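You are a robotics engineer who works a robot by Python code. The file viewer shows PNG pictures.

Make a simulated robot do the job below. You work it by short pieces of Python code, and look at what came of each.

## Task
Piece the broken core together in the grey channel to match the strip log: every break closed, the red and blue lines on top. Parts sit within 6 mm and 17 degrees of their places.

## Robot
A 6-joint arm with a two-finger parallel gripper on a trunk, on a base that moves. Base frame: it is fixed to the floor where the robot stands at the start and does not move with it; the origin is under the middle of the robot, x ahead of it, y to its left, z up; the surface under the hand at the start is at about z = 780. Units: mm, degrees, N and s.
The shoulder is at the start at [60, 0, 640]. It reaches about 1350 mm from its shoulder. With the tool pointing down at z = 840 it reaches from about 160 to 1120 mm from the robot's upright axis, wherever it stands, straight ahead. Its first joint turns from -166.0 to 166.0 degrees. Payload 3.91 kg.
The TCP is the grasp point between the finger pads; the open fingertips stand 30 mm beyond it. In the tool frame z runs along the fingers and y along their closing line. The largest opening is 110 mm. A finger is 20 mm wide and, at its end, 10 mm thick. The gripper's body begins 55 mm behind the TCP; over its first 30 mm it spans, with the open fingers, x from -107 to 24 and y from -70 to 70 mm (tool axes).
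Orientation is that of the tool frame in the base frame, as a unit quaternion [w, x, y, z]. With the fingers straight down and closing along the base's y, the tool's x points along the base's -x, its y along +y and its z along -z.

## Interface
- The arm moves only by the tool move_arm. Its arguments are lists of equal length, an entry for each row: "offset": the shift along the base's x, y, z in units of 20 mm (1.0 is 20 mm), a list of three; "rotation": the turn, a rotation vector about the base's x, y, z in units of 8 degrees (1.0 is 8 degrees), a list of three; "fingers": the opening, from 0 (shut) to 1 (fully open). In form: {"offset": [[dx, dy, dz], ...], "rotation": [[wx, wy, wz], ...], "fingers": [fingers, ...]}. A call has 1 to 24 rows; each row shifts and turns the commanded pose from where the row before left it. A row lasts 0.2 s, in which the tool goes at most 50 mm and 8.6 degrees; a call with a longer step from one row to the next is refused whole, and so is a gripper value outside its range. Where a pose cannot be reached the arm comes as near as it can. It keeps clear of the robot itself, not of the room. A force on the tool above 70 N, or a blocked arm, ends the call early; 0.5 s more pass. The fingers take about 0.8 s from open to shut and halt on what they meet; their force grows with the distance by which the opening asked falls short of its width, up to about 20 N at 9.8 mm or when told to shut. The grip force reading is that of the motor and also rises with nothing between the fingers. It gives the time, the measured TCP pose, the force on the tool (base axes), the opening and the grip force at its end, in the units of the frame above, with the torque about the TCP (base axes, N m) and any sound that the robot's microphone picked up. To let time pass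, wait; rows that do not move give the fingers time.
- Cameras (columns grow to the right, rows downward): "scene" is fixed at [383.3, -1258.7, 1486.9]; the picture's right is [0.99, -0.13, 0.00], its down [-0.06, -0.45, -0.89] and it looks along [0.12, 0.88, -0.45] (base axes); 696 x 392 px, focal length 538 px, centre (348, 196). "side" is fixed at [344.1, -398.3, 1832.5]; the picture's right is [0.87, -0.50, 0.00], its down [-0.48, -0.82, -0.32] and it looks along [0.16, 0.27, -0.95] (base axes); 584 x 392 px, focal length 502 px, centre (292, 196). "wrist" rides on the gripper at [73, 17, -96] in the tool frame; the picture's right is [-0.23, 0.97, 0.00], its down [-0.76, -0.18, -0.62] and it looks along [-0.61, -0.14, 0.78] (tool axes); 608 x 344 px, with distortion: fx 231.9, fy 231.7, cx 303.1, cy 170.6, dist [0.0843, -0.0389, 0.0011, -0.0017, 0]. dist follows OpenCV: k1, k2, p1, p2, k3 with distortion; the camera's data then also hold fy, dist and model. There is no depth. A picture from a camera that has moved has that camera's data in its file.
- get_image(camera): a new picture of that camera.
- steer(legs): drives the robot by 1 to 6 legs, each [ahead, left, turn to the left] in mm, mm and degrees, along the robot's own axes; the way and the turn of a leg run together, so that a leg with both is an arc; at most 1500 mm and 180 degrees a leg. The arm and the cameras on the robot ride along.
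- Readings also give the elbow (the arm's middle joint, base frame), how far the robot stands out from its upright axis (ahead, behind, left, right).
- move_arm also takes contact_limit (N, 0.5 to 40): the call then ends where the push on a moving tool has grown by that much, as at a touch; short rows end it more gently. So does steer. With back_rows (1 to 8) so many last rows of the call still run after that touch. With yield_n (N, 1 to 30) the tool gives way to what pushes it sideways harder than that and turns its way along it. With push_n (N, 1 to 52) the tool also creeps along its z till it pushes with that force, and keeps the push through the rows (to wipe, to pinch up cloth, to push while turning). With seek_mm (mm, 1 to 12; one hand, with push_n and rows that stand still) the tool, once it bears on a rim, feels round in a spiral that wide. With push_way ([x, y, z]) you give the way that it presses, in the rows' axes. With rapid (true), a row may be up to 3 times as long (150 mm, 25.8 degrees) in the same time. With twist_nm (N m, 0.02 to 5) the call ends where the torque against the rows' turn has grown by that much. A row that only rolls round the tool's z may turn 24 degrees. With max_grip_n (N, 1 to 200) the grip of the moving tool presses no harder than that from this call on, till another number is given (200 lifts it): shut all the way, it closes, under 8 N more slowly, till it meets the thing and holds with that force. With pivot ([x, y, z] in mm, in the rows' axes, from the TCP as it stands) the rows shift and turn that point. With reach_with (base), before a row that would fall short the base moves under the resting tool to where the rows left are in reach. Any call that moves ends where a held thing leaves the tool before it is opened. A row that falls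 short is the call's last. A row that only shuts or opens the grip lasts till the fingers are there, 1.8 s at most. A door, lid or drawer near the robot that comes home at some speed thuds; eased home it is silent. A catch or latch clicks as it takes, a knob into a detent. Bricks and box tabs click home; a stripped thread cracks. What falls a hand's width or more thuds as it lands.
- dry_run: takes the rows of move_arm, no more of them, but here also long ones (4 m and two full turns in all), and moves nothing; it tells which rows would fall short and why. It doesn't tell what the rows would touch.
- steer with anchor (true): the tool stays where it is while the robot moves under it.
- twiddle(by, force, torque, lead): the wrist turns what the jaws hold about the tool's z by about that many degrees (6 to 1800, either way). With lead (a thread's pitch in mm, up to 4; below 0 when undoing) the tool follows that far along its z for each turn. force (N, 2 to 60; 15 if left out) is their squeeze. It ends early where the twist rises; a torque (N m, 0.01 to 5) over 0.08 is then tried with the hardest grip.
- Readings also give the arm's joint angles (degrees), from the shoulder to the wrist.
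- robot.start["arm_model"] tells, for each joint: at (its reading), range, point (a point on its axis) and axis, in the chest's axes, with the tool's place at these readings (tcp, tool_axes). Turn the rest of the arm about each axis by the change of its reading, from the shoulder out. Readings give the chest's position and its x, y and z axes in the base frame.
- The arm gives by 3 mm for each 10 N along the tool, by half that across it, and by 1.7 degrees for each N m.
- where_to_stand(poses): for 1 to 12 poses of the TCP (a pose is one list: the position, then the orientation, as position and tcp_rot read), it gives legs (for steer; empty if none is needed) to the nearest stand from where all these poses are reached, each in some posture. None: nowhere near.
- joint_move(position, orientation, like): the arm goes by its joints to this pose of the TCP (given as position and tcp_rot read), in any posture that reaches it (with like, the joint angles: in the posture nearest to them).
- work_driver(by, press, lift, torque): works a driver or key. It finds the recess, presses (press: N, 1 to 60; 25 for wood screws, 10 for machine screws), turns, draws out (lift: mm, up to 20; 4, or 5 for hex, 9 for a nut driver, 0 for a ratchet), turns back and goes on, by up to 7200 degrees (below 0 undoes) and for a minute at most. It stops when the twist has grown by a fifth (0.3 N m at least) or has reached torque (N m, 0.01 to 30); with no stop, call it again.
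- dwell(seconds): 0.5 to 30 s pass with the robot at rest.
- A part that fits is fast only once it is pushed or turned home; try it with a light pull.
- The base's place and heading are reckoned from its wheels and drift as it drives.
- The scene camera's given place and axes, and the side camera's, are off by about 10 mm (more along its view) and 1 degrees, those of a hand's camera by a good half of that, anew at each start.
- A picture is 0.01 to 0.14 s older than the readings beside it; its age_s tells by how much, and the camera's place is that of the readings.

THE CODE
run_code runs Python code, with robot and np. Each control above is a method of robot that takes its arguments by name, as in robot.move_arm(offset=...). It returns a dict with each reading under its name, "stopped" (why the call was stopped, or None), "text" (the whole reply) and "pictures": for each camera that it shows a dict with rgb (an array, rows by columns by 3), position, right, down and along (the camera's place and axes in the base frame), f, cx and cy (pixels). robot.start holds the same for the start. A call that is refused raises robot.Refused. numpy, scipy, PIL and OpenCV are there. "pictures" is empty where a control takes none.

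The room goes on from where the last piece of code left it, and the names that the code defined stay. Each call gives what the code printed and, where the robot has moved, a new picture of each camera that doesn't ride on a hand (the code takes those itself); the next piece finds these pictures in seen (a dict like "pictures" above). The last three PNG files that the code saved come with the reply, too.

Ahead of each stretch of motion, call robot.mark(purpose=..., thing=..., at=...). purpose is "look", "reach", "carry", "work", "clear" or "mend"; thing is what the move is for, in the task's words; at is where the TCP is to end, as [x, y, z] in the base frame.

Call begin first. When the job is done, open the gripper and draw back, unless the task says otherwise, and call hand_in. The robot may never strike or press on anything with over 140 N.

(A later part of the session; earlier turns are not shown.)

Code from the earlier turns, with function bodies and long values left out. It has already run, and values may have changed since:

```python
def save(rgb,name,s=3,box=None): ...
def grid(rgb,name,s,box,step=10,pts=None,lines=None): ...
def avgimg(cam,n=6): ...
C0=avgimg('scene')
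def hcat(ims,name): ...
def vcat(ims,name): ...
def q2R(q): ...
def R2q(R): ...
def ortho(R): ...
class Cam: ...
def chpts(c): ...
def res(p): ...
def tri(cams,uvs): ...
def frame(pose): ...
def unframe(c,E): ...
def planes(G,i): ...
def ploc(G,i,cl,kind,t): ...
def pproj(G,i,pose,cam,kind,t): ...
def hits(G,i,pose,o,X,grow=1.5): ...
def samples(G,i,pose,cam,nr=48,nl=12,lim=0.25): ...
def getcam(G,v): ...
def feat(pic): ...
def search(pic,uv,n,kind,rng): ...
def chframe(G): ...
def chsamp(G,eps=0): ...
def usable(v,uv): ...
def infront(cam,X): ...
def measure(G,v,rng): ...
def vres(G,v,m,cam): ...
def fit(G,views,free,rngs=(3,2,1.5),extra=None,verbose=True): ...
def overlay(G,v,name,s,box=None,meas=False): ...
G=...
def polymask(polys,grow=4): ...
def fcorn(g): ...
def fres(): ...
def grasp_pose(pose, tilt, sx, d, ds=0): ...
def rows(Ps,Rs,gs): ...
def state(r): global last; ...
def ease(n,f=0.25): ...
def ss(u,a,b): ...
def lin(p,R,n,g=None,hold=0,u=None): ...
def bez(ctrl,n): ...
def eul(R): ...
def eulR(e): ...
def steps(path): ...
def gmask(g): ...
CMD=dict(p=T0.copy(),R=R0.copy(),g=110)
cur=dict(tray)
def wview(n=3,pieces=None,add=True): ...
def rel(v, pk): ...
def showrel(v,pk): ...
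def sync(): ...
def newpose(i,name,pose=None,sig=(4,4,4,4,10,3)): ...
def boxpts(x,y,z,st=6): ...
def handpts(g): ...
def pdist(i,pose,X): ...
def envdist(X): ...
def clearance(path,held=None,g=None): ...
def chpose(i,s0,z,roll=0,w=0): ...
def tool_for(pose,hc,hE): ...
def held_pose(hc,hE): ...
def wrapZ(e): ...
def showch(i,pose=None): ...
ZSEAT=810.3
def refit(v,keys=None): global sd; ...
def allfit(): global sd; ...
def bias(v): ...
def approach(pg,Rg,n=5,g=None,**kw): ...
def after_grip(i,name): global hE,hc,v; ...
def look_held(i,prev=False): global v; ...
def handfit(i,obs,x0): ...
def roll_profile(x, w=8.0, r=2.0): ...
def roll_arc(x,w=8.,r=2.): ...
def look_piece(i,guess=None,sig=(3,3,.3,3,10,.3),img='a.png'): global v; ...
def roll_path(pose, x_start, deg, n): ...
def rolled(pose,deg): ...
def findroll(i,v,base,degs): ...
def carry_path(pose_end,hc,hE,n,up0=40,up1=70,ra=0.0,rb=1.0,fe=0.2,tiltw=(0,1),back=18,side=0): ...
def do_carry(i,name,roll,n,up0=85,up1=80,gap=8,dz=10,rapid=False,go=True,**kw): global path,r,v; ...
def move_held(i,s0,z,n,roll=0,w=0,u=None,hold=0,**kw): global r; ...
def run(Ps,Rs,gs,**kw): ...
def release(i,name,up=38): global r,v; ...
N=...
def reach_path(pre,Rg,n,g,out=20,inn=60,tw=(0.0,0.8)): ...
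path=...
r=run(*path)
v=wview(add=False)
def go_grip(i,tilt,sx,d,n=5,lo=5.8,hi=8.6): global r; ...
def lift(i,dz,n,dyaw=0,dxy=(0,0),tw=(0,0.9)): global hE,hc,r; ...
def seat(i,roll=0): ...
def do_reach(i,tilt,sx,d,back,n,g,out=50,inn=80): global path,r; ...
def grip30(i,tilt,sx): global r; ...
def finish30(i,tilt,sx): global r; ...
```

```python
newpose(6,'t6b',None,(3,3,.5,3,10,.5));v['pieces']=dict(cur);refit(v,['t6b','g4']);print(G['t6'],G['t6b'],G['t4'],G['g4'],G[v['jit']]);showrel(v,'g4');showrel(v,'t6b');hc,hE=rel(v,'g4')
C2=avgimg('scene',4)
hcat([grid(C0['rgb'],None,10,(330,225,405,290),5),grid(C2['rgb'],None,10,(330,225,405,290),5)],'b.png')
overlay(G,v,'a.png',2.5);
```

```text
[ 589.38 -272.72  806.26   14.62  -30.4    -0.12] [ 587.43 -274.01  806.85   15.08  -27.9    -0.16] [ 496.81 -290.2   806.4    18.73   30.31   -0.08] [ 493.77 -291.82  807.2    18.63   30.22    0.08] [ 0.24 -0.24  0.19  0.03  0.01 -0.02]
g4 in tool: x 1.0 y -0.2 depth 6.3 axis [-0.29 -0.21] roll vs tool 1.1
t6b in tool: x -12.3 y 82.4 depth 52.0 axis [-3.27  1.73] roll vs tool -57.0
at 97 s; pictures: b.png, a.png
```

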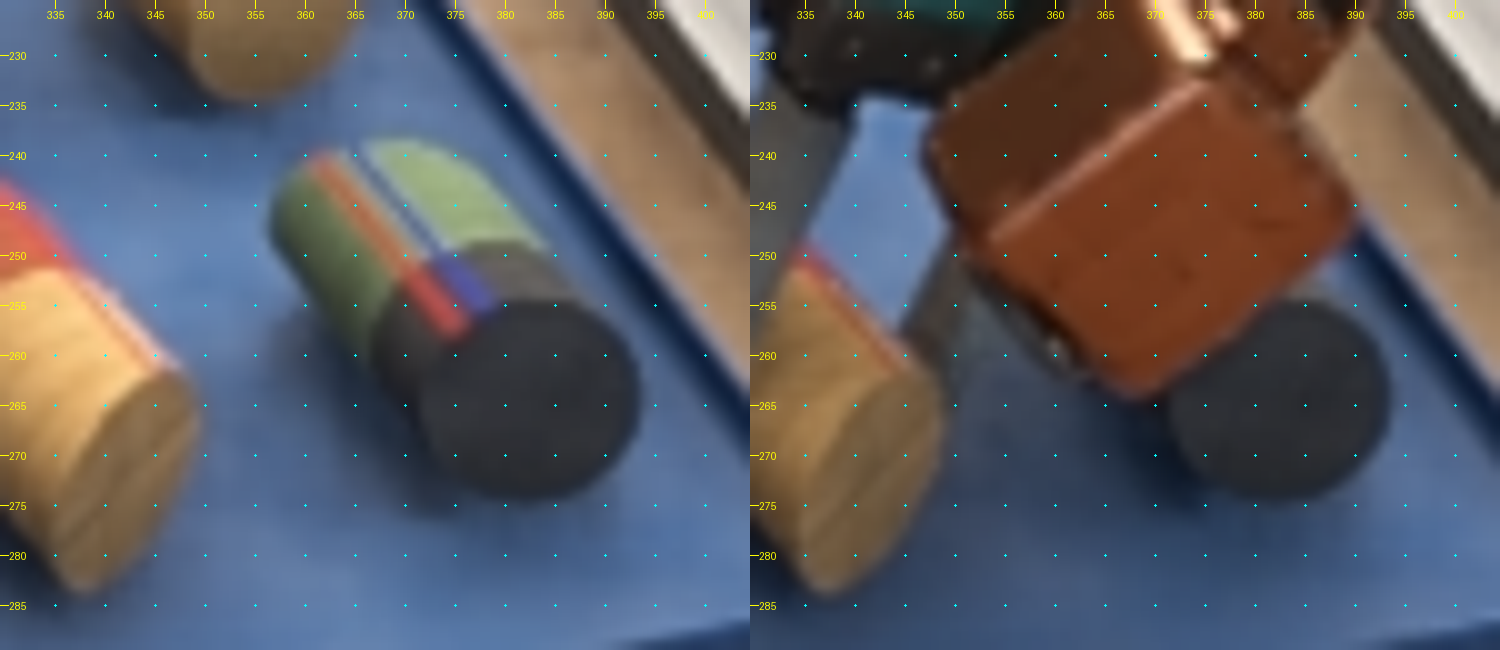

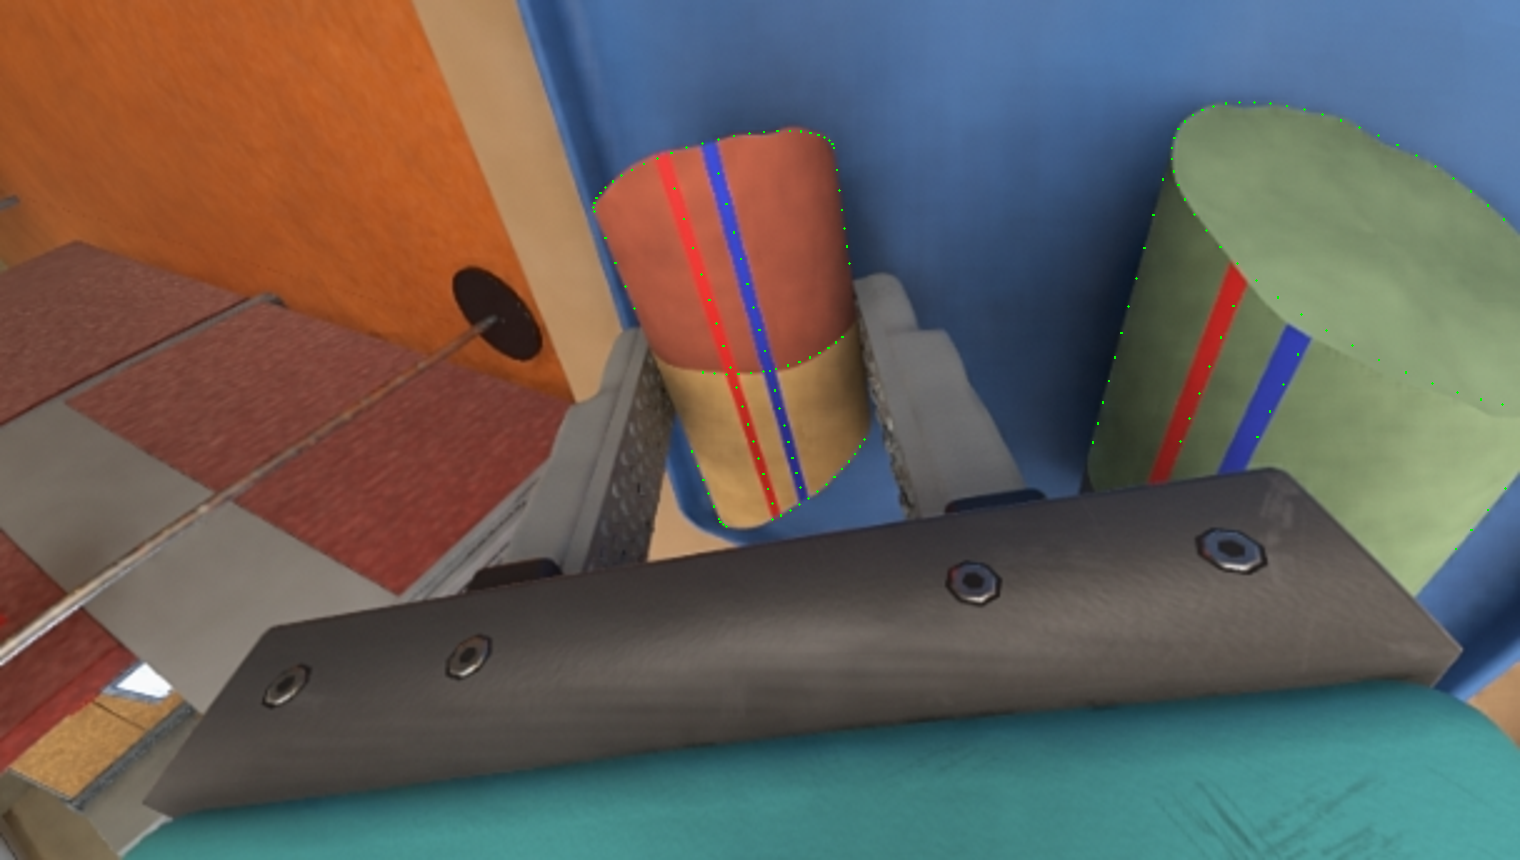

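```python
cur[6]='t6'
if lift(4,22,7,-2): ok=do_carry(4,N[4],0.7,20,up0=62,up1=62,gap=6,dz=10)
```

```text
P3 s 154.2..244.8 w -0.0 z 810.4 yaw -0.1 roll -0.1 pitch 0.5
(np.float64(5.9), np.float64(7.0)) {'fing-tray': (4.3, 0), 'fing-P6': (18.1, 0), 'body-P6': (18.8, 0), 'held-tray': (1.5, 0)}
t 99.3 stop None p [ 495.4 -290.   852.1] err [ 0.24  2.25 -0.39] [-0.05 -0.19 -0.2 ] F [0.0, 0.4, -3.3] T [-0.01, 0.03, 0.02] g 46.8 20.1 {}
h4_10 in tool: x 1.0 y -0.1 depth 6.3 axis [-0.17 -0.24] roll vs tool 0.8
P3 s 154.2..244.8 w -0.0 z 810.4 yaw -0.1 roll -0.1 pitch 0.5
P4 s 441.0..515.8 w -226.6 z 828.1 yaw 7.1 roll -0.4 pitch -0.0
bias [-0.64  0.07 -0.32]
P3 s 154.2..244.8 w -0.0 z 810.4 yaw -0.1 roll -0.1 pitch 0.5
(np.float64(21.6), np.float64(0.4)) {'fing-rail': (12.4, 19), 'held-tray': (13.8, 19), 'held-rail': (5.6, 19), 'held-P3': (9.5, 19)}
every row is in reach
t 103.6 stop None p [687.1 -65.4 844.2] err [-0.72  0.02  0.19] [ 0.25 -0.04 -0.16] F [-1.1, 1.1, -3.9] T [0.04, 0.0, 0.0] g 46.8 20.1 {}
[6.1, 5.7, 0.0, 107.4, 0.6, 66.6, 74.2]
h4_11 in tool: x 0.9 y -0.1 depth 6.2 axis [-0.23 -0.31] roll vs tool 0.9
P3 s 154.2..244.8 w -0.0 z 810.4 yaw -0.1 roll -0.1 pitch 0.5
P4 s 249.3..324.1 w -0.5 z 820.5 yaw -0.1 roll 0.6 pitch -0.3
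bias [-0.04  1.28  0.14]
at 104 s; pictures: scene, side, a.png
```

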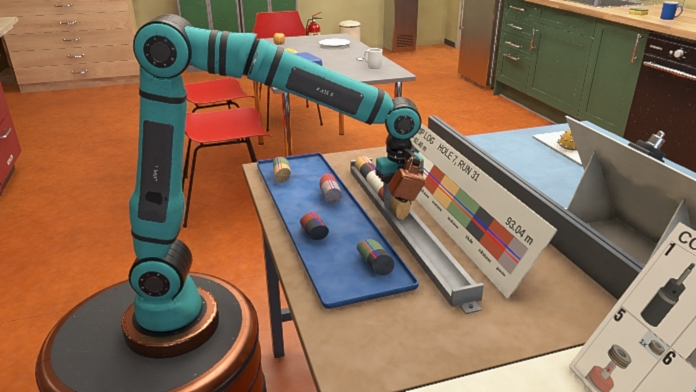

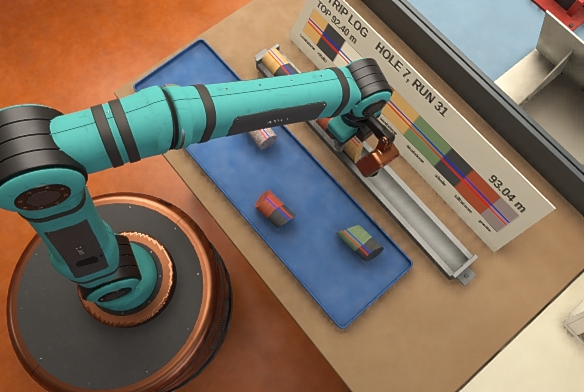

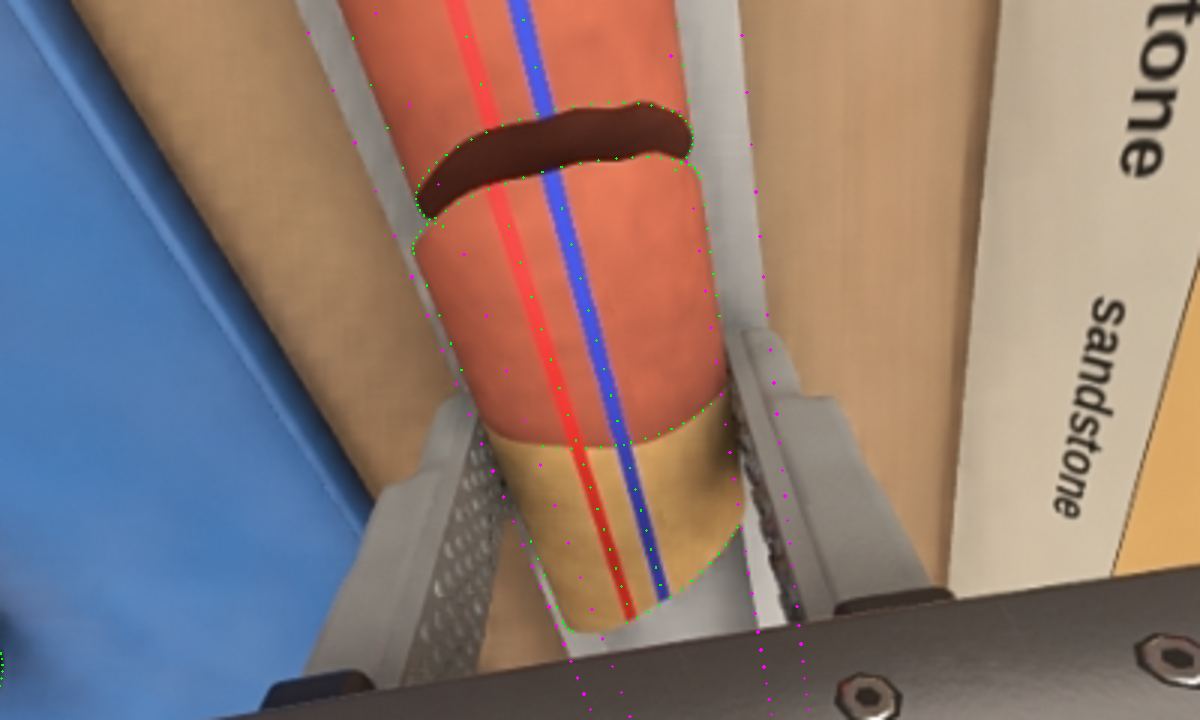

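```python
seat(4,0.3)
```

```text
P3 s 154.2..244.8 w -0.0 z 810.4 yaw -0.1 roll -0.1 pitch 0.5
t 104.8 stop None p [686.8 -64.1 835.4] err [-0.36 -0.9   0.4 ] [-0.36  0.06  0.  ] F [-0.2, -0.2, -3.1] T [0.0, 0.01, -0.01] g 46.8 20.4 {}
h4_12 in tool: x 1.0 y -0.2 depth 6.3 axis [-0.24 -0.21] roll vs tool 1.0
P3 s 154.2..244.8 w -0.0 z 810.4 yaw -0.1 roll -0.1 pitch 0.5
P4 s 248.8..323.6 w -0.1 z 811.4 yaw -0.1 roll 0.5 pitch 0.2
bias [ 0.48  0.76 -0.3 ]
P4 s 248.8..323.6 w -0.1 z 811.4 yaw -0.1 roll 0.5 pitch 0.2
t 106.4 stop None p [687.7 -60.2 834. ] err [ 1.46 -0.   -0.84] [ 0.05  0.01 -0.08] F [-1.4, -1.8, -2.9] T [-0.14, 0.0, -0.04] g 46.8 20.2 {'mean force': [-0.95, -0.9, -2.22]}
h4_13 in tool: x 0.8 y -0.1 depth 6.1 axis [-0.22 -0.23] roll vs tool 0.8
P3 s 154.2..244.8 w -0.0 z 810.4 yaw -0.1 roll -0.1 pitch 0.5
P4 s 245.5..320.3 w 0.5 z 810.6 yaw -0.3 roll 0.3 pitch -0.2
bias [-0.48  0.17  0.53]
at 106 s; pictures: scene, side, a.png, b.png
```

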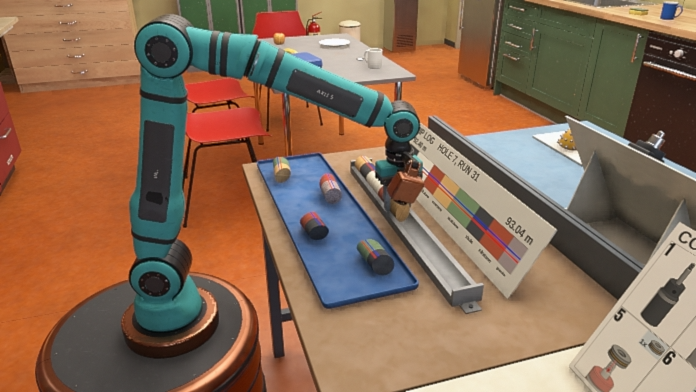

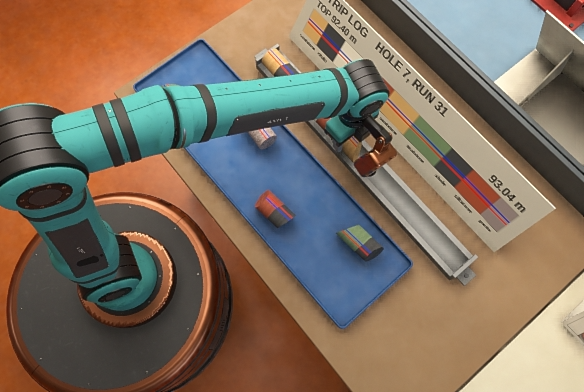

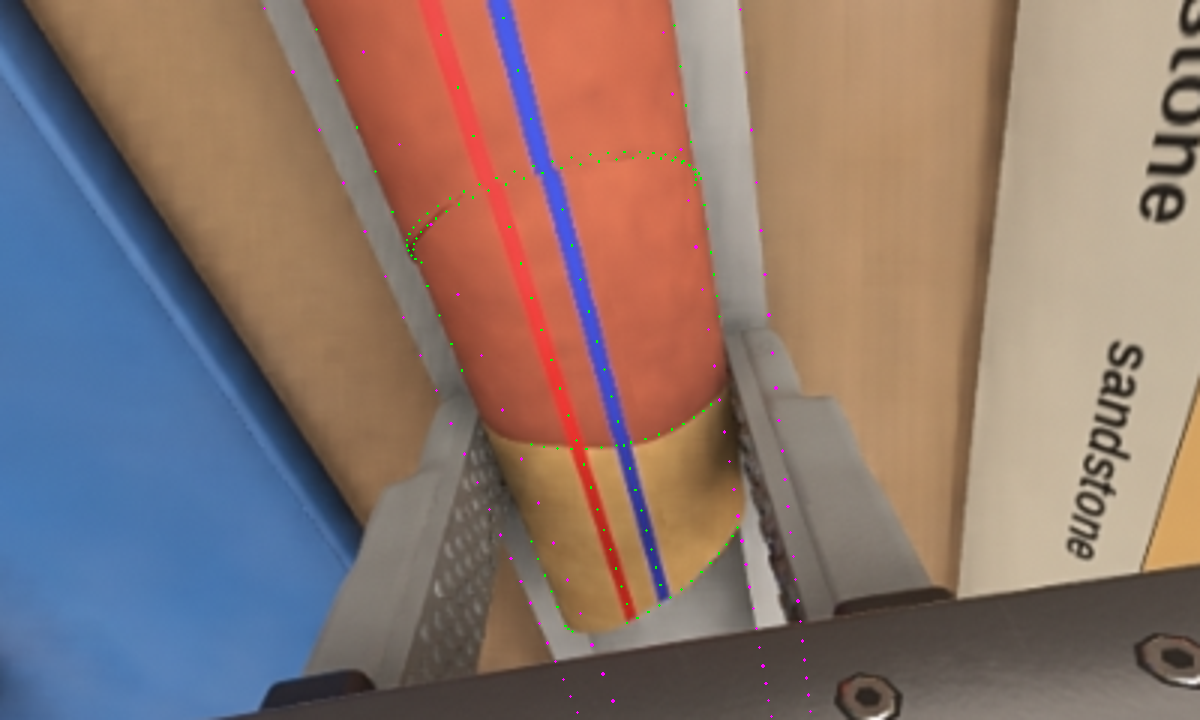

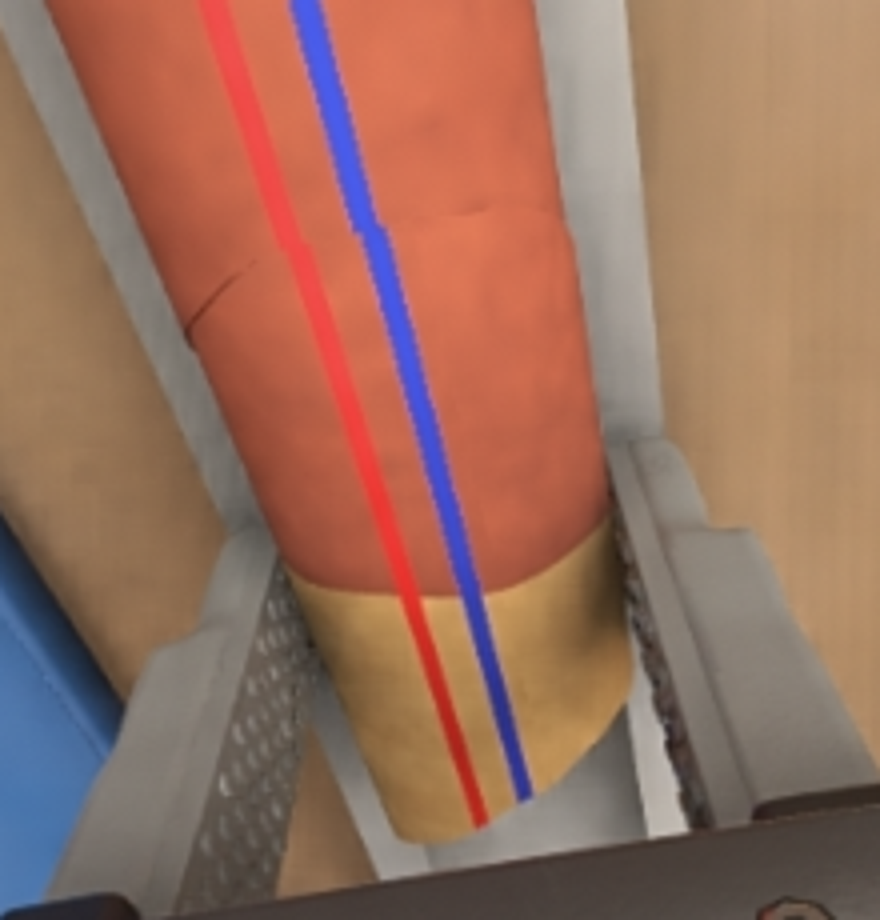

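```python
release(4,N[4])
ok=do_reach(5,15,1,7.3,20,17,57,out=50,inn=70)
```

```text
t 108.1 stop None p [687.8 -60.  871.5] err [ 0.1  0.2 -0.5] [0.15 0.17 0.  ] F [-0.5, -0.3, 0.4] T [0.0, -0.01, 0.01] g 59.9 0.2 {}
P3 s 154.2..244.8 w -0.0 z 810.4 yaw -0.1 roll -0.1 pitch 0.5
P4 s 245.5..320.3 w 0.0 z 810.2 yaw -0.1 roll -0.8 pitch -0.3
[-1.12  1.11  0.09]
(np.float64(32.3), np.float64(1.8)) {'fing-tray': (6.7, 17), 'fing-P5': (4.7, 17)} every row is in reach
t 112.5 stop None p [386.7 216.8 848.1] err [-2.66  0.17  0.43] [-0.14  0.04  0.42] F [-0.4, 0.5, -0.4] T [0.02, -0.01, -0.03] g 57.2 0.1 {}
[-38.4, -21.9, 0.0, 133.7, -10.8, 56.3, 131.2]
t5_19 in tool: x -1.7 y 2.8 depth -13.3 axis [ 0.34 -0.15] roll vs tool -0.0
[ 400.83  215.97  806.34 -178.14   15.04    0.12] bias [ 0.1   0.4  -0.72]
at 113 s; pictures: scene, side, a.png, b.png
```

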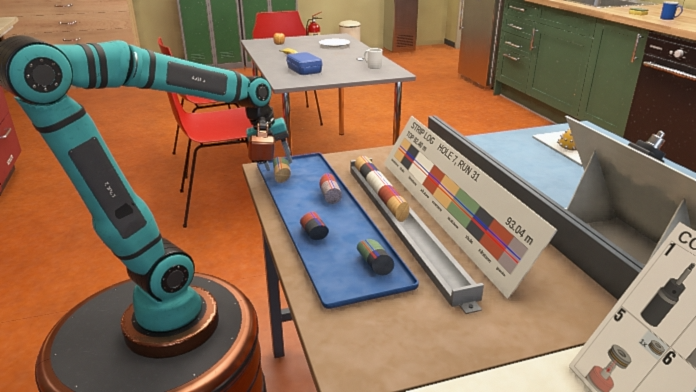

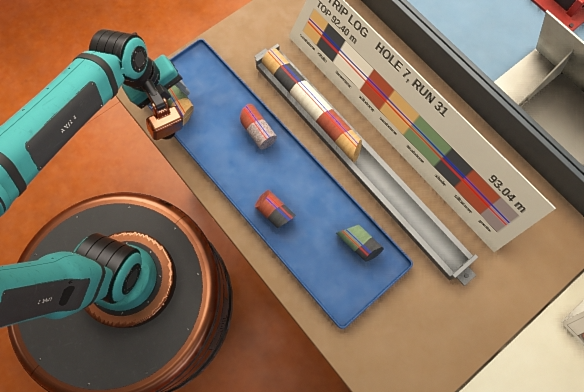

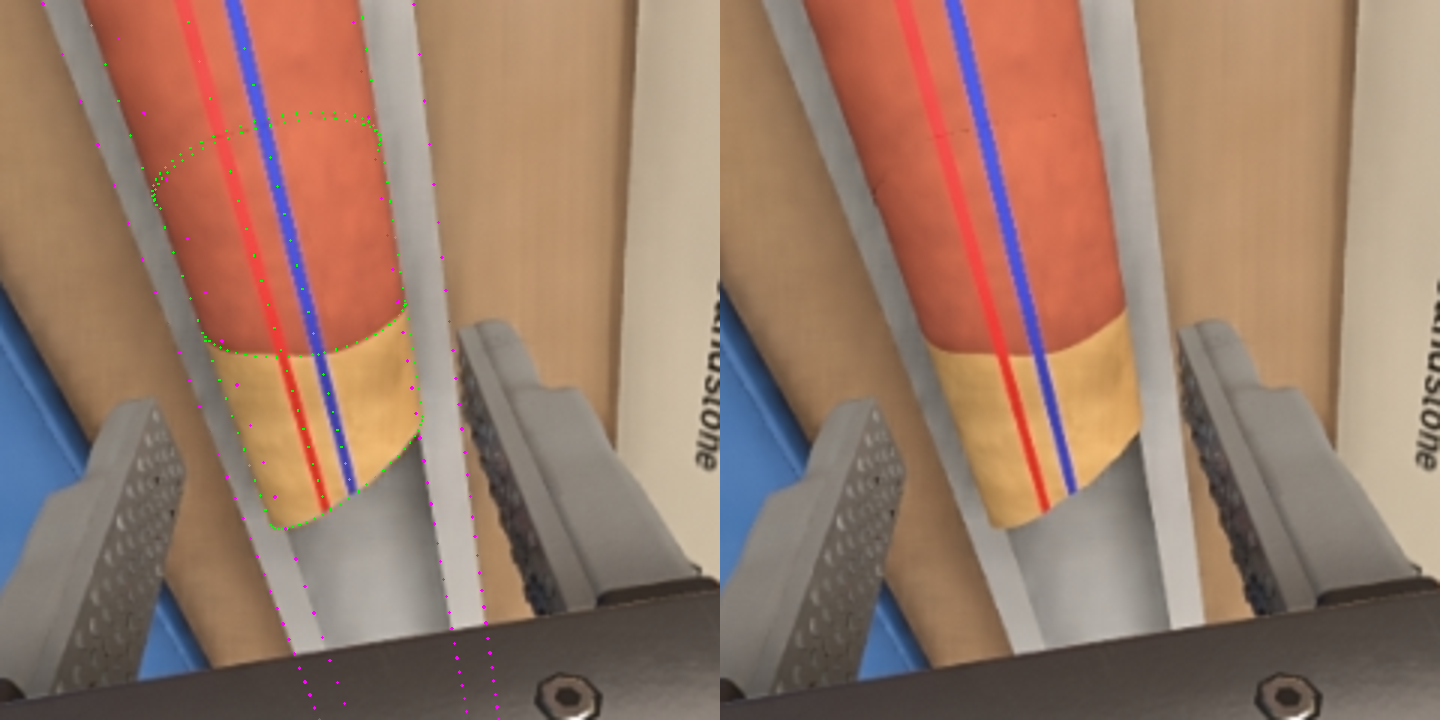

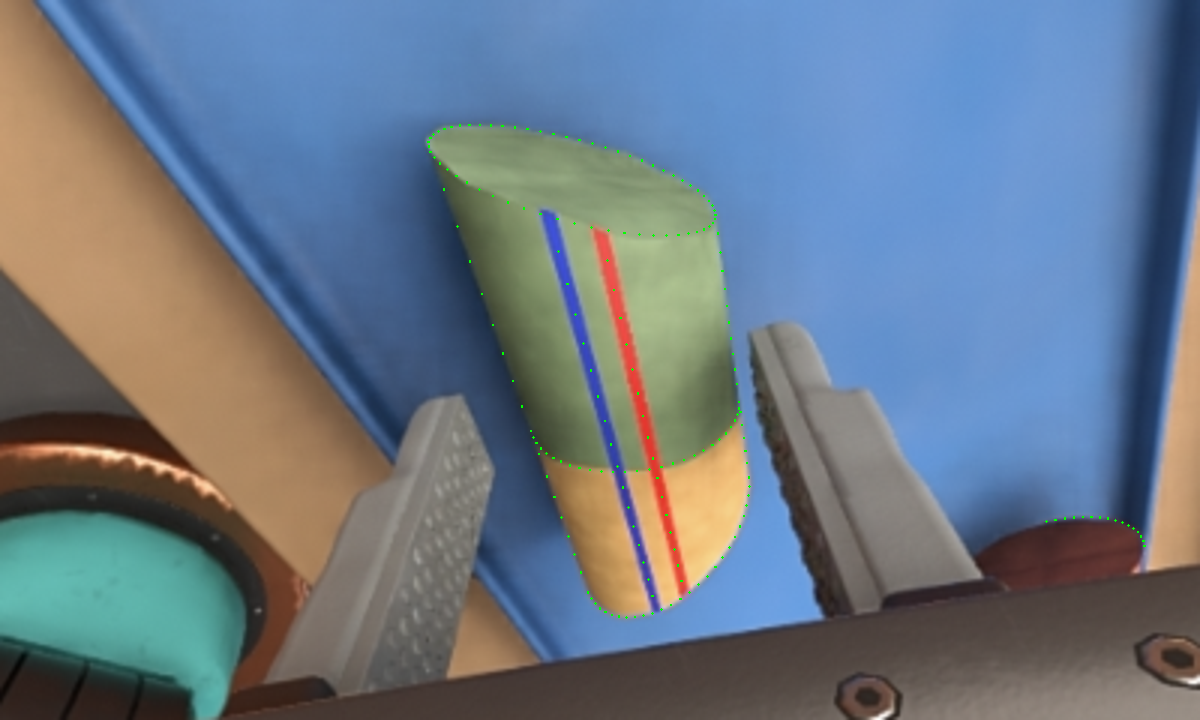

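```python
cam=getcam(G,v);rim=[cam.onz(np.array(uv),790) for uv in[(100+235/3,250/3),(100+520/3,620/3)]];print(rim)
c_,E_=frame(np.r_[G[cur[5]][:4],0,0]);t=(c_[1]-rim[0][1])/(rim[1][1]-rim[0][1]);dist=((rim[0]+(rim[1]-rim[0])*t)-c_)@E_[:,1];print(dist)
def go_grip(i,tilt,sx,d,n=4):
    global r
    po=G[cur[i]].copy();po[5]=0;pg,Rg=grasp_pose(po,tilt,sx,d)
    r=approach(pg-bias(v),Rg,n);look_piece(i);c_,_=rel(v,cur[i])
    if abs(c_[1])<2.5 and 4.5<30-c_[2]<9.5:
        dz=np.clip(30-c_[2],6.8,7.4)-(30-c_[2]);dy=c_[1] if abs(c_[1])>0.8 else 0
        p_=CMD['p']+CMD['R']@np.array([0,dy*.8,dz])
        r=run([p_,p_],[CMD['R']]*2,[50 if abs(dz)+abs(dy)>.5 else 0,0]);sync();after_grip(i,'g%d'%i);return True
    return False
if dist>44: ok=go_grip(5,15,1,7.3)
```

```text
[array([334.36, 257.58, 790.  ]), array([357.79, 140.73, 790.  ])]
58.09739798571623
t 113.7 stop None p [396.1 216.1 829.6] err [1.24 0.72 0.61] [-0.15 -0.04 -0.08] F [0.0, -0.5, 0.2] T [-0.01, -0.01, -0.01] g 57.2 0.0 {}
t5_20 in tool: x 0.8 y -0.8 depth 7.0 axis [ 0.13 -0.3 ] roll vs tool -0.6
[ 400.94  216.14  806.3  -178.44   14.48    0.19] bias [-0.37 -0.89 -0.91]
t 114.5 stop None p [395.8 215.7 829.4] err [-0.3 -0.4 -0.2] [-0.08  0.08 -0.01] F [0.9, -1.1, -0.4] T [0.05, 0.01, 0.04] g 46.8 19.5 {'mean force': [-0.35, -0.43, -0.11]}
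g5 in tool: x 1.2 y -0.1 depth 7.0 axis [ 0.17 -0.42] roll vs tool -0.7
at 115 s; pictures: scene, side, a.png
```

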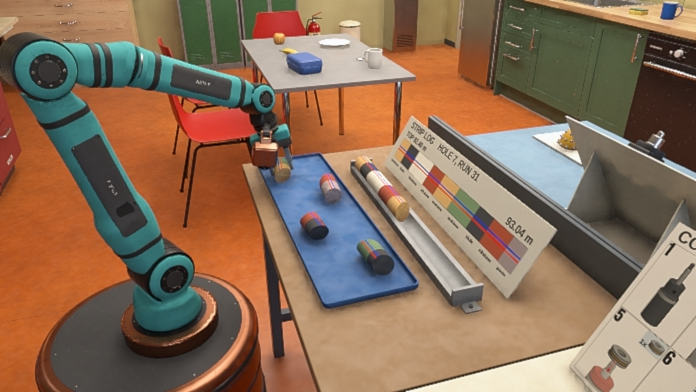

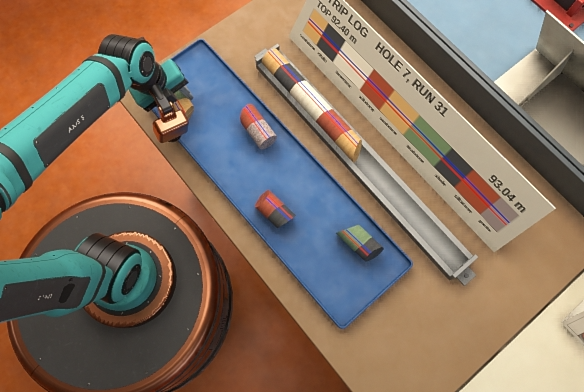

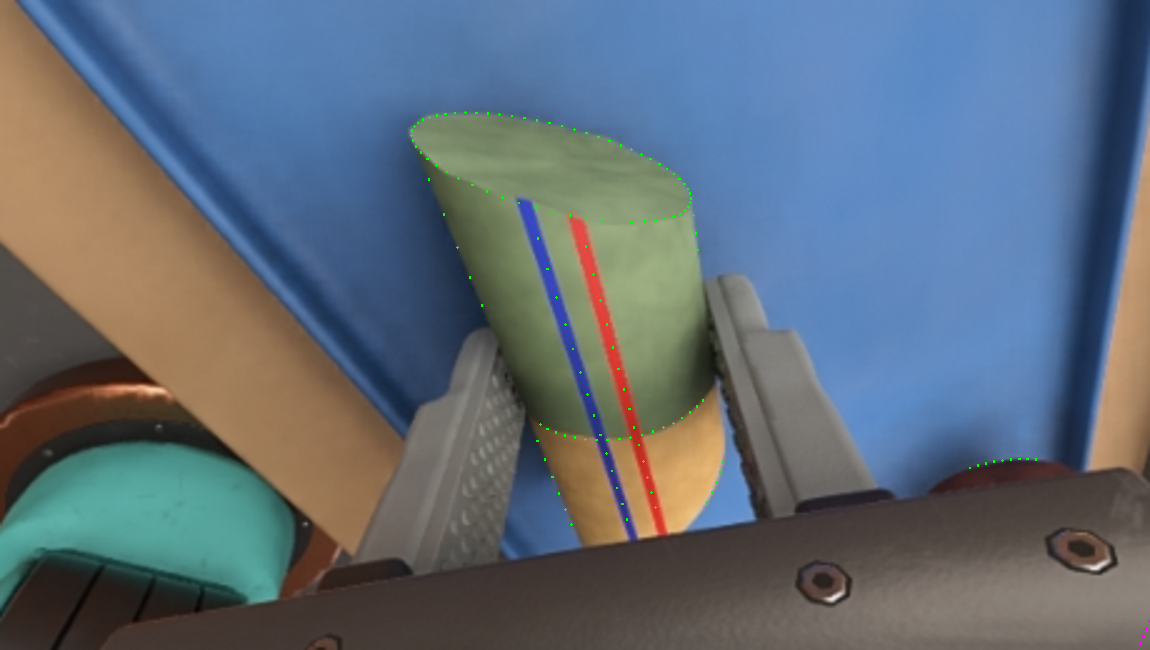

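```python
if lift(5,45,8,22,(15,-20),tw=(0,0.7)): ok=do_carry(5,N[5],-0.3,24,up0=35,up1=80,fe=0.12,rb=0.93,back=30,gap=6,dz=11)
```

```text
P4 s 245.5..320.3 w 0.0 z 810.2 yaw -0.1 roll -0.8 pitch -0.3
(np.float64(9.9), np.float64(6.8)) {'fing-tray': (11.5, 0), 'held-tray': (2.5, 0)}
t 116.6 stop None p [417.1 196.3 874.3] err [ 0.25  0.41 -0.85] [ 0.32 -0.08 -0.46] F [-0.5, -0.1, -4.1] T [-0.01, 0.01, -0.04] g 46.8 20.1 {}
h5_14 in tool: x 1.1 y -0.1 depth 7.1 axis [ 0.2  -0.47] roll vs tool -0.7
P4 s 245.5..320.3 w 0.0 z 810.2 yaw -0.1 roll -0.8 pitch -0.3
P5 s -55.1..29.6 w -225.6 z 851.5 yaw -166.0 roll 0.3 pitch 0.6
bias [-0.73 -1.43  0.18]
P4 s 245.5..320.3 w 0.0 z 810.2 yaw -0.1 roll -0.8 pitch -0.3
(np.float64(25.7), np.float64(8.2)) {'fing-rail': (12.5, 23), 'fing-P4': (18.9, 23), 'held-tray': (14.8, 23), 'held-rail': (5.9, 23), 'held-P4': (7.6, 23)}
every row is in reach
t 122.2 stop None p [ 699.5 -145.2  844.4] err [-1.04 -2.34  0.15] [-0.12  0.06 -0.02] F [-0.2, -0.2, -4.0] T [0.01, 0.03, 0.03] g 46.8 20.0 {}
[12.8, 8.3, 0.0, 104.2, 0.3, 67.9, -112.4]
h5_15 in tool: x 1.1 y -0.0 depth 7.1 axis [ 0.16 -0.37] roll vs tool -0.5
P4 s 245.5..320.3 w 0.0 z 810.2 yaw -0.1 roll -0.8 pitch -0.3
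P5 s 328.1..412.8 w -0.3 z 821.6 yaw -0.2 roll -0.1 pitch -0.1
bias [1.08 0.59 0.09]
at 122 s; pictures: scene, side, a.png
```

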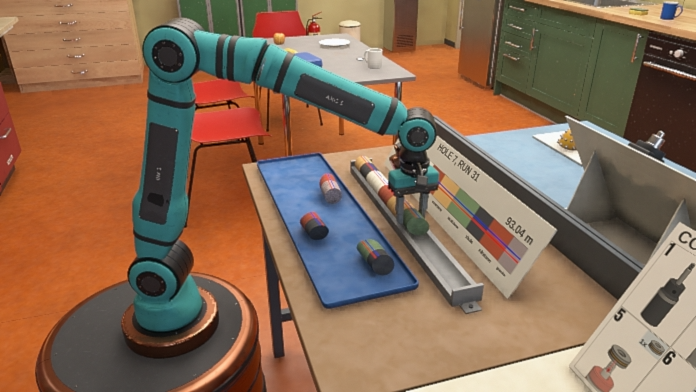

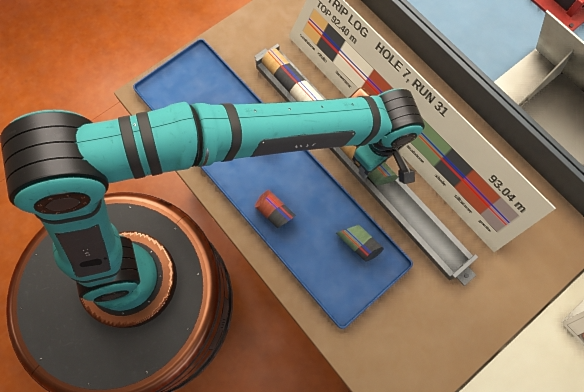

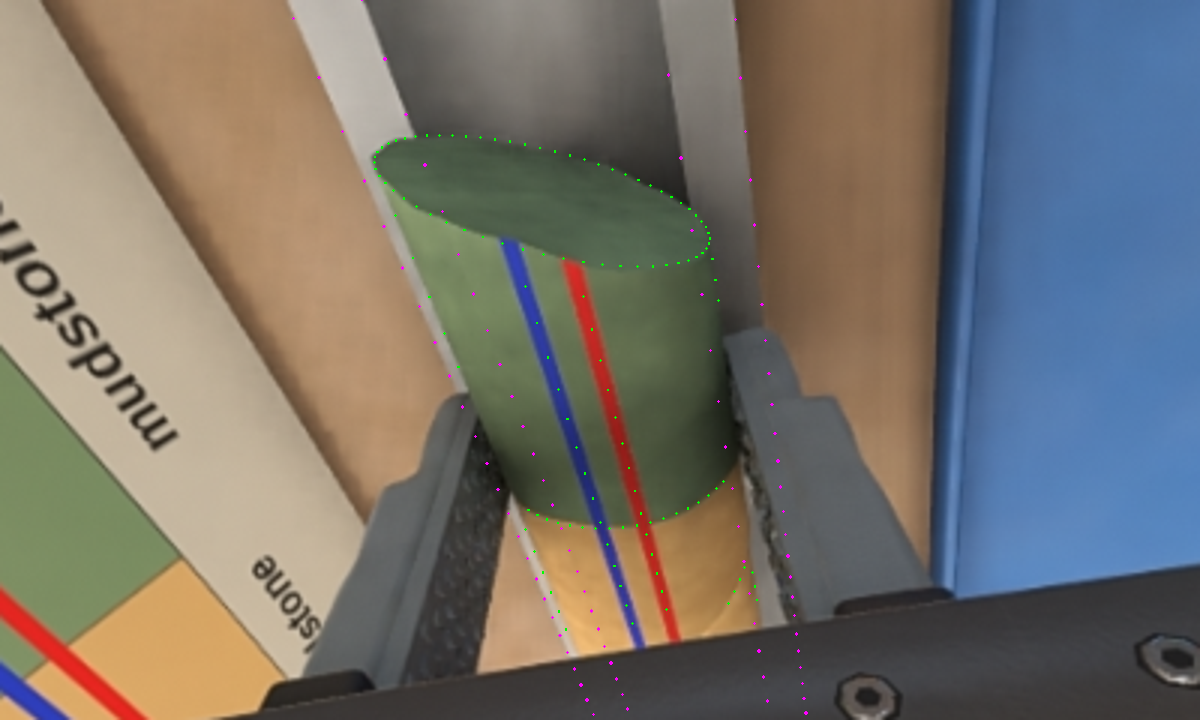

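```python
s1=showch(4)[1]
move_held(5,s1+2.8,ZSEAT+1.0,4,-0.3,hold=1,contact_limit=4)
if G[cur[5]][2]<ZSEAT+3: move_held(5,s1-0.8,ZSEAT+0.6,5,-0.3,hold=3,contact_limit=4.5)
grid(v['pic']['rgb'],'b.png',9,(255,150,375,230),0);
```

```text
P4 s 245.5..320.3 w 0.0 z 810.2 yaw -0.1 roll -0.8 pitch -0.3
t 123.4 stop None p [ 700.2 -137.3  834. ] err [ 1.22  2.96 -0.08] [-0.12  0.06 -0.02] F [0.4, -0.1, -2.6] T [-0.02, 0.01, 0.0] g 46.8 19.8 {}
h5_16 in tool: x 1.2 y -0.0 depth 6.9 axis [-0.   -0.41] roll vs tool 0.2
P4 s 245.5..320.3 w 0.0 z 810.2 yaw -0.1 roll -0.8 pitch -0.3
P5 s 321.6..406.3 w -0.2 z 811.6 yaw 0.0 roll 0.5 pitch -0.1
bias [-0.55 -0.78  0.71]
t 125.2 stop None p [ 699.2 -137.8  834.9] err [-0.85 -2.54  1.61] [ 0.14 -0.16 -0.02] F [-0.4, 0.6, -0.4] T [-0.16, -0.04, 0.0] g 46.8 20.3 {'mean force': [-0.82, -0.07, 0.23]}
h5_17 in tool: x 1.4 y 0.2 depth 7.5 axis [-0.17 -0.22] roll vs tool 0.5
P4 s 245.5..320.3 w 0.0 z 810.2 yaw -0.1 roll -0.8 pitch -0.3
P5 s 321.2..405.9 w -0.3 z 811.7 yaw 0.1 roll 0.7 pitch -0.3
bias [ 0.37  0.26 -0.68]
at 125 s; pictures: scene, side, a.png, b.png
```

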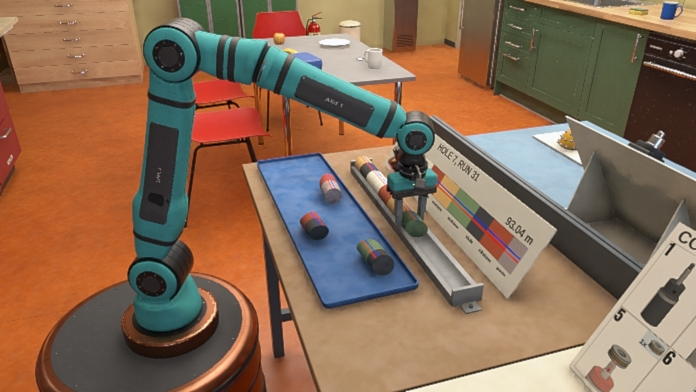

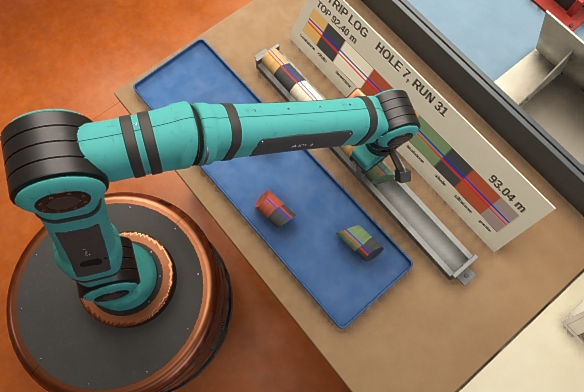

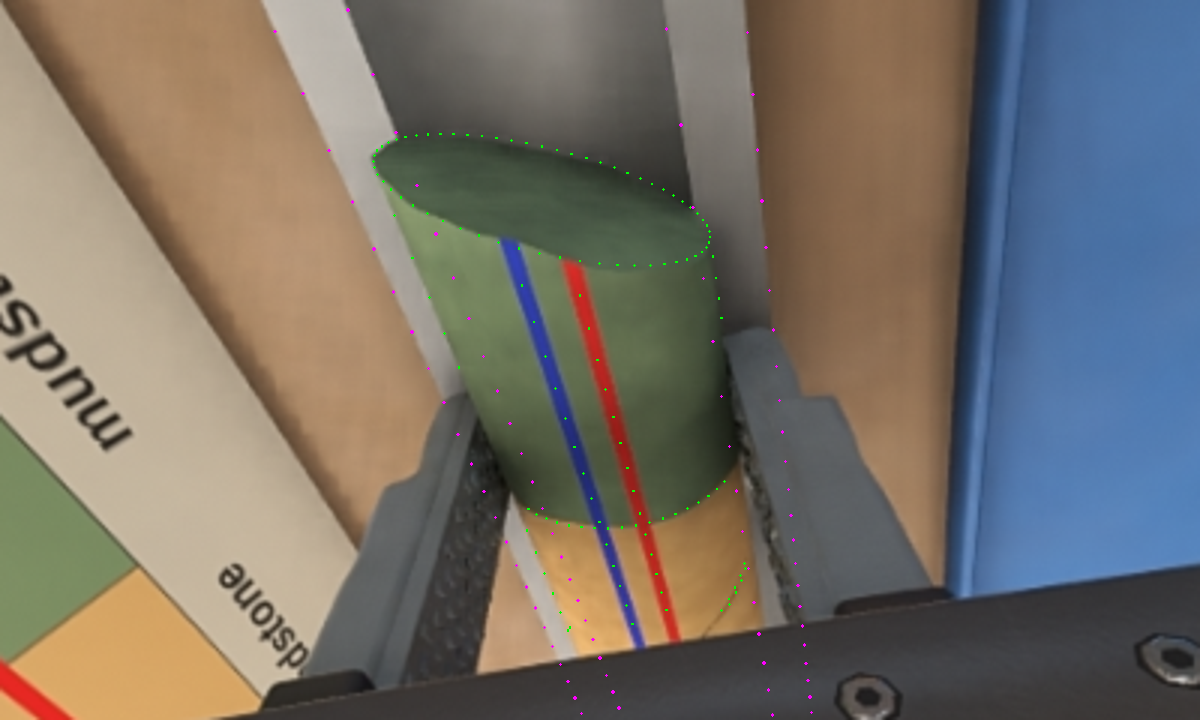

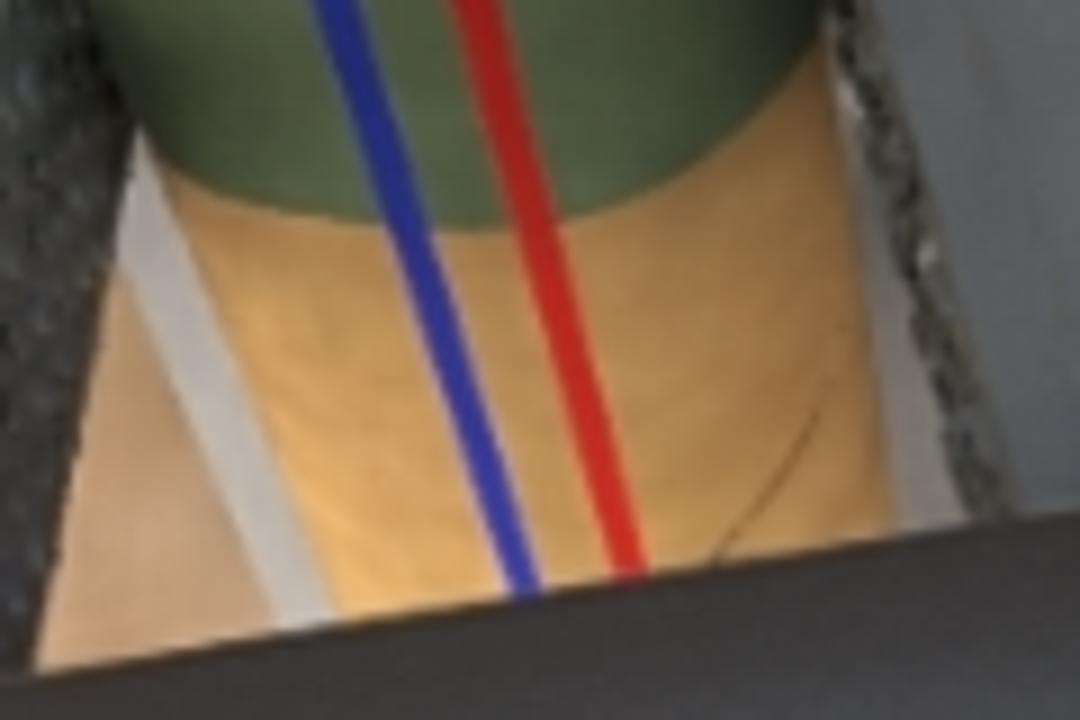

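```python
o,a,b=chframe(G)
r=run(*lin(CMD['p']-a*1.7,CMD['R'],2,hold=3),contact_limit=4.5);sync();look_held(5)
grid(v['pic']['rgb'],'b.png',9,(255,150,375,230),0);
```

```text
t 126.4 stop None p [ 700.  -136.7  834.7] err [ 1.08 -0.58 -0.2 ] [-0.1   0.24  0.  ] F [-0.2, -1.8, 0.5] T [-0.26, -0.04, -0.11] g 46.8 20.2 {'mean force': [-1.13, -1.39, -0.2]}
h5_18 in tool: x 1.4 y 0.2 depth 7.4 axis [-0.17 -0.39] roll vs tool 0.3
P4 s 245.5..320.3 w 0.0 z 810.2 yaw -0.1 roll -0.8 pitch -0.3
P5 s 320.2..404.9 w -0.3 z 811.7 yaw 0.1 roll 0.6 pitch -0.1
bias [-0.59  0.14 -0.46]
at 126 s; pictures: scene, side, a.png, b.png
```

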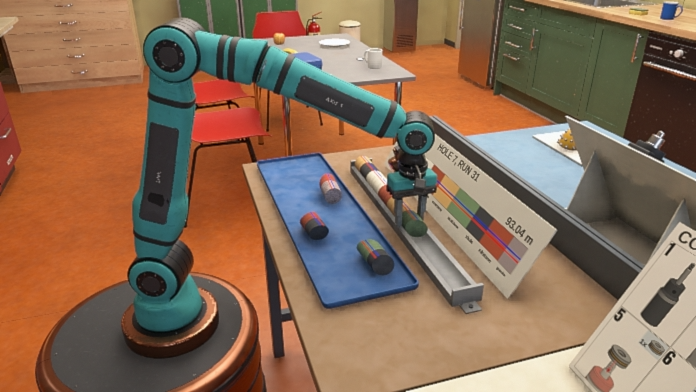

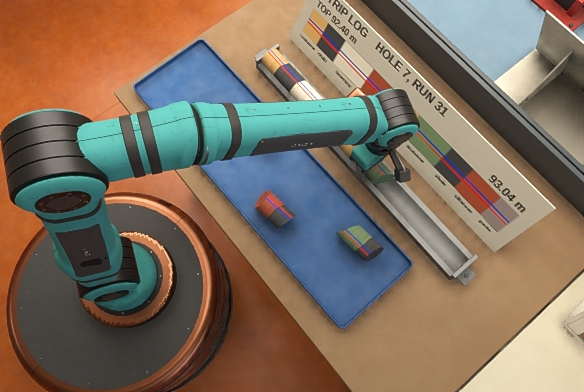

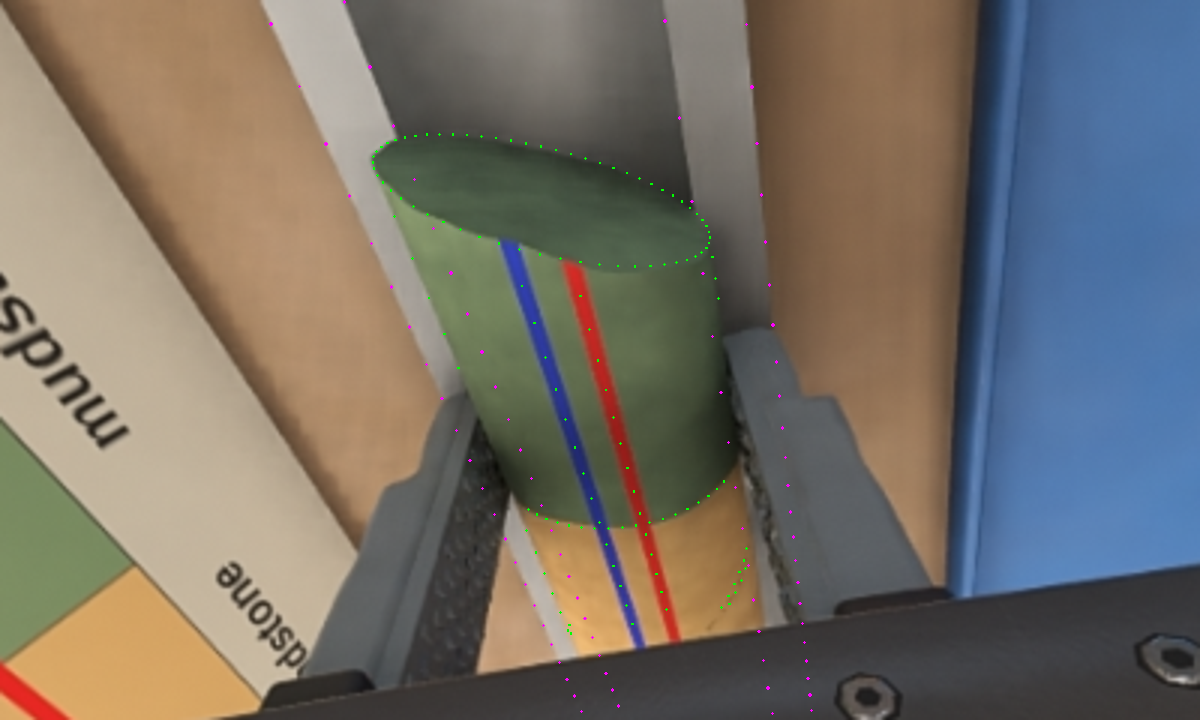

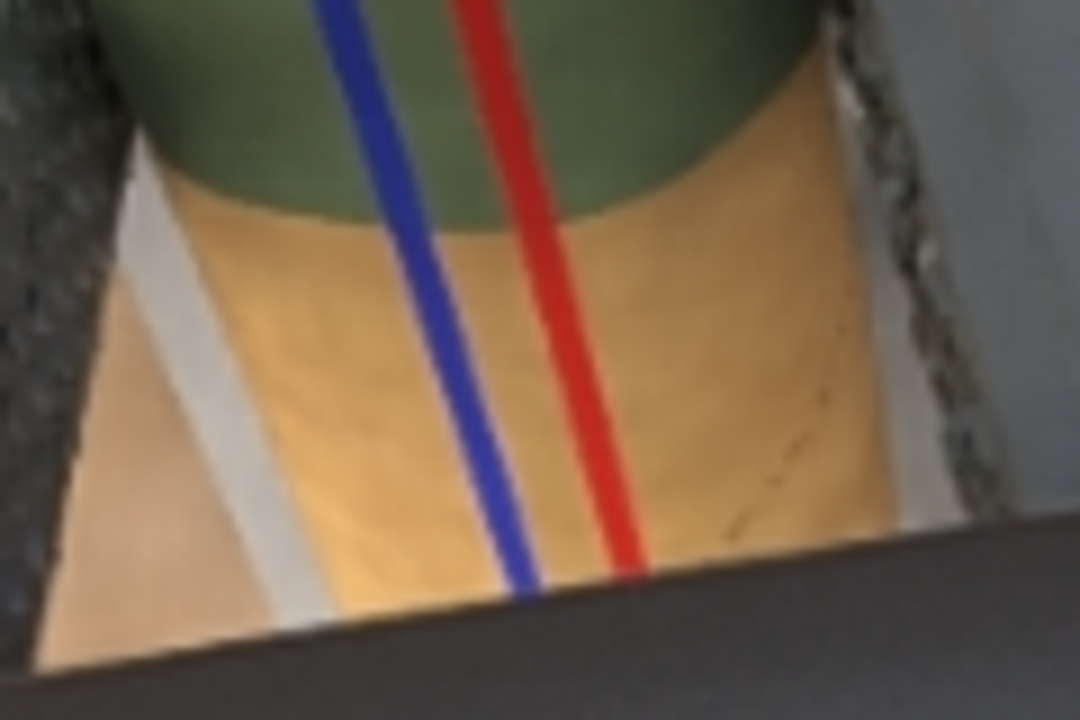

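```python
release(5,N[5])
ok=do_reach(6,-29,1,5.5,21,11,53,out=35,inn=60)
```

```text
t 128.9 stop None p [ 700.6 -135.1  871.5] err [ 0.6  1.6 -1.2] [0.47 0.2  0.16] F [0.7, -0.2, -1.0] T [0.0, 0.02, -0.01] g 60.1 0.1 {}
P4 s 245.5..320.3 w 0.0 z 810.2 yaw -0.1 roll -0.8 pitch -0.3
P5 s 319.7..404.4 w -0.2 z 810.8 yaw 0.0 roll 0.1 pitch -0.0
[-0.46  0.73 -1.29]
(np.float64(26.9), np.float64(5.1)) {'fing-tray': (1.0, 11), 'fing-P5': (19.7, 0), 'fing-P6': (2.7, 11)} every row is in reach
t 132.3 stop None p [ 567.6 -277.3  846.3] err [-0.43  0.99  0.25] [-0.14 -0.16 -0.07] F [-0.8, 0.3, 1.1] T [-0.01, 0.01, 0.0] g 53.2 0.1 {}
[36.5, -4.6, 0.0, 121.5, 30.7, 47.9, -159.0]
t6_21 in tool: x 0.2 y -0.7 depth -16.5 axis [-0.2   0.05] roll vs tool -1.0
[ 589.04 -272.6   806.32   14.71  -30.14    0.04] bias [-1.12 -0.96  0.3 ]
at 132 s; pictures: scene, side, a.png, b.png
```

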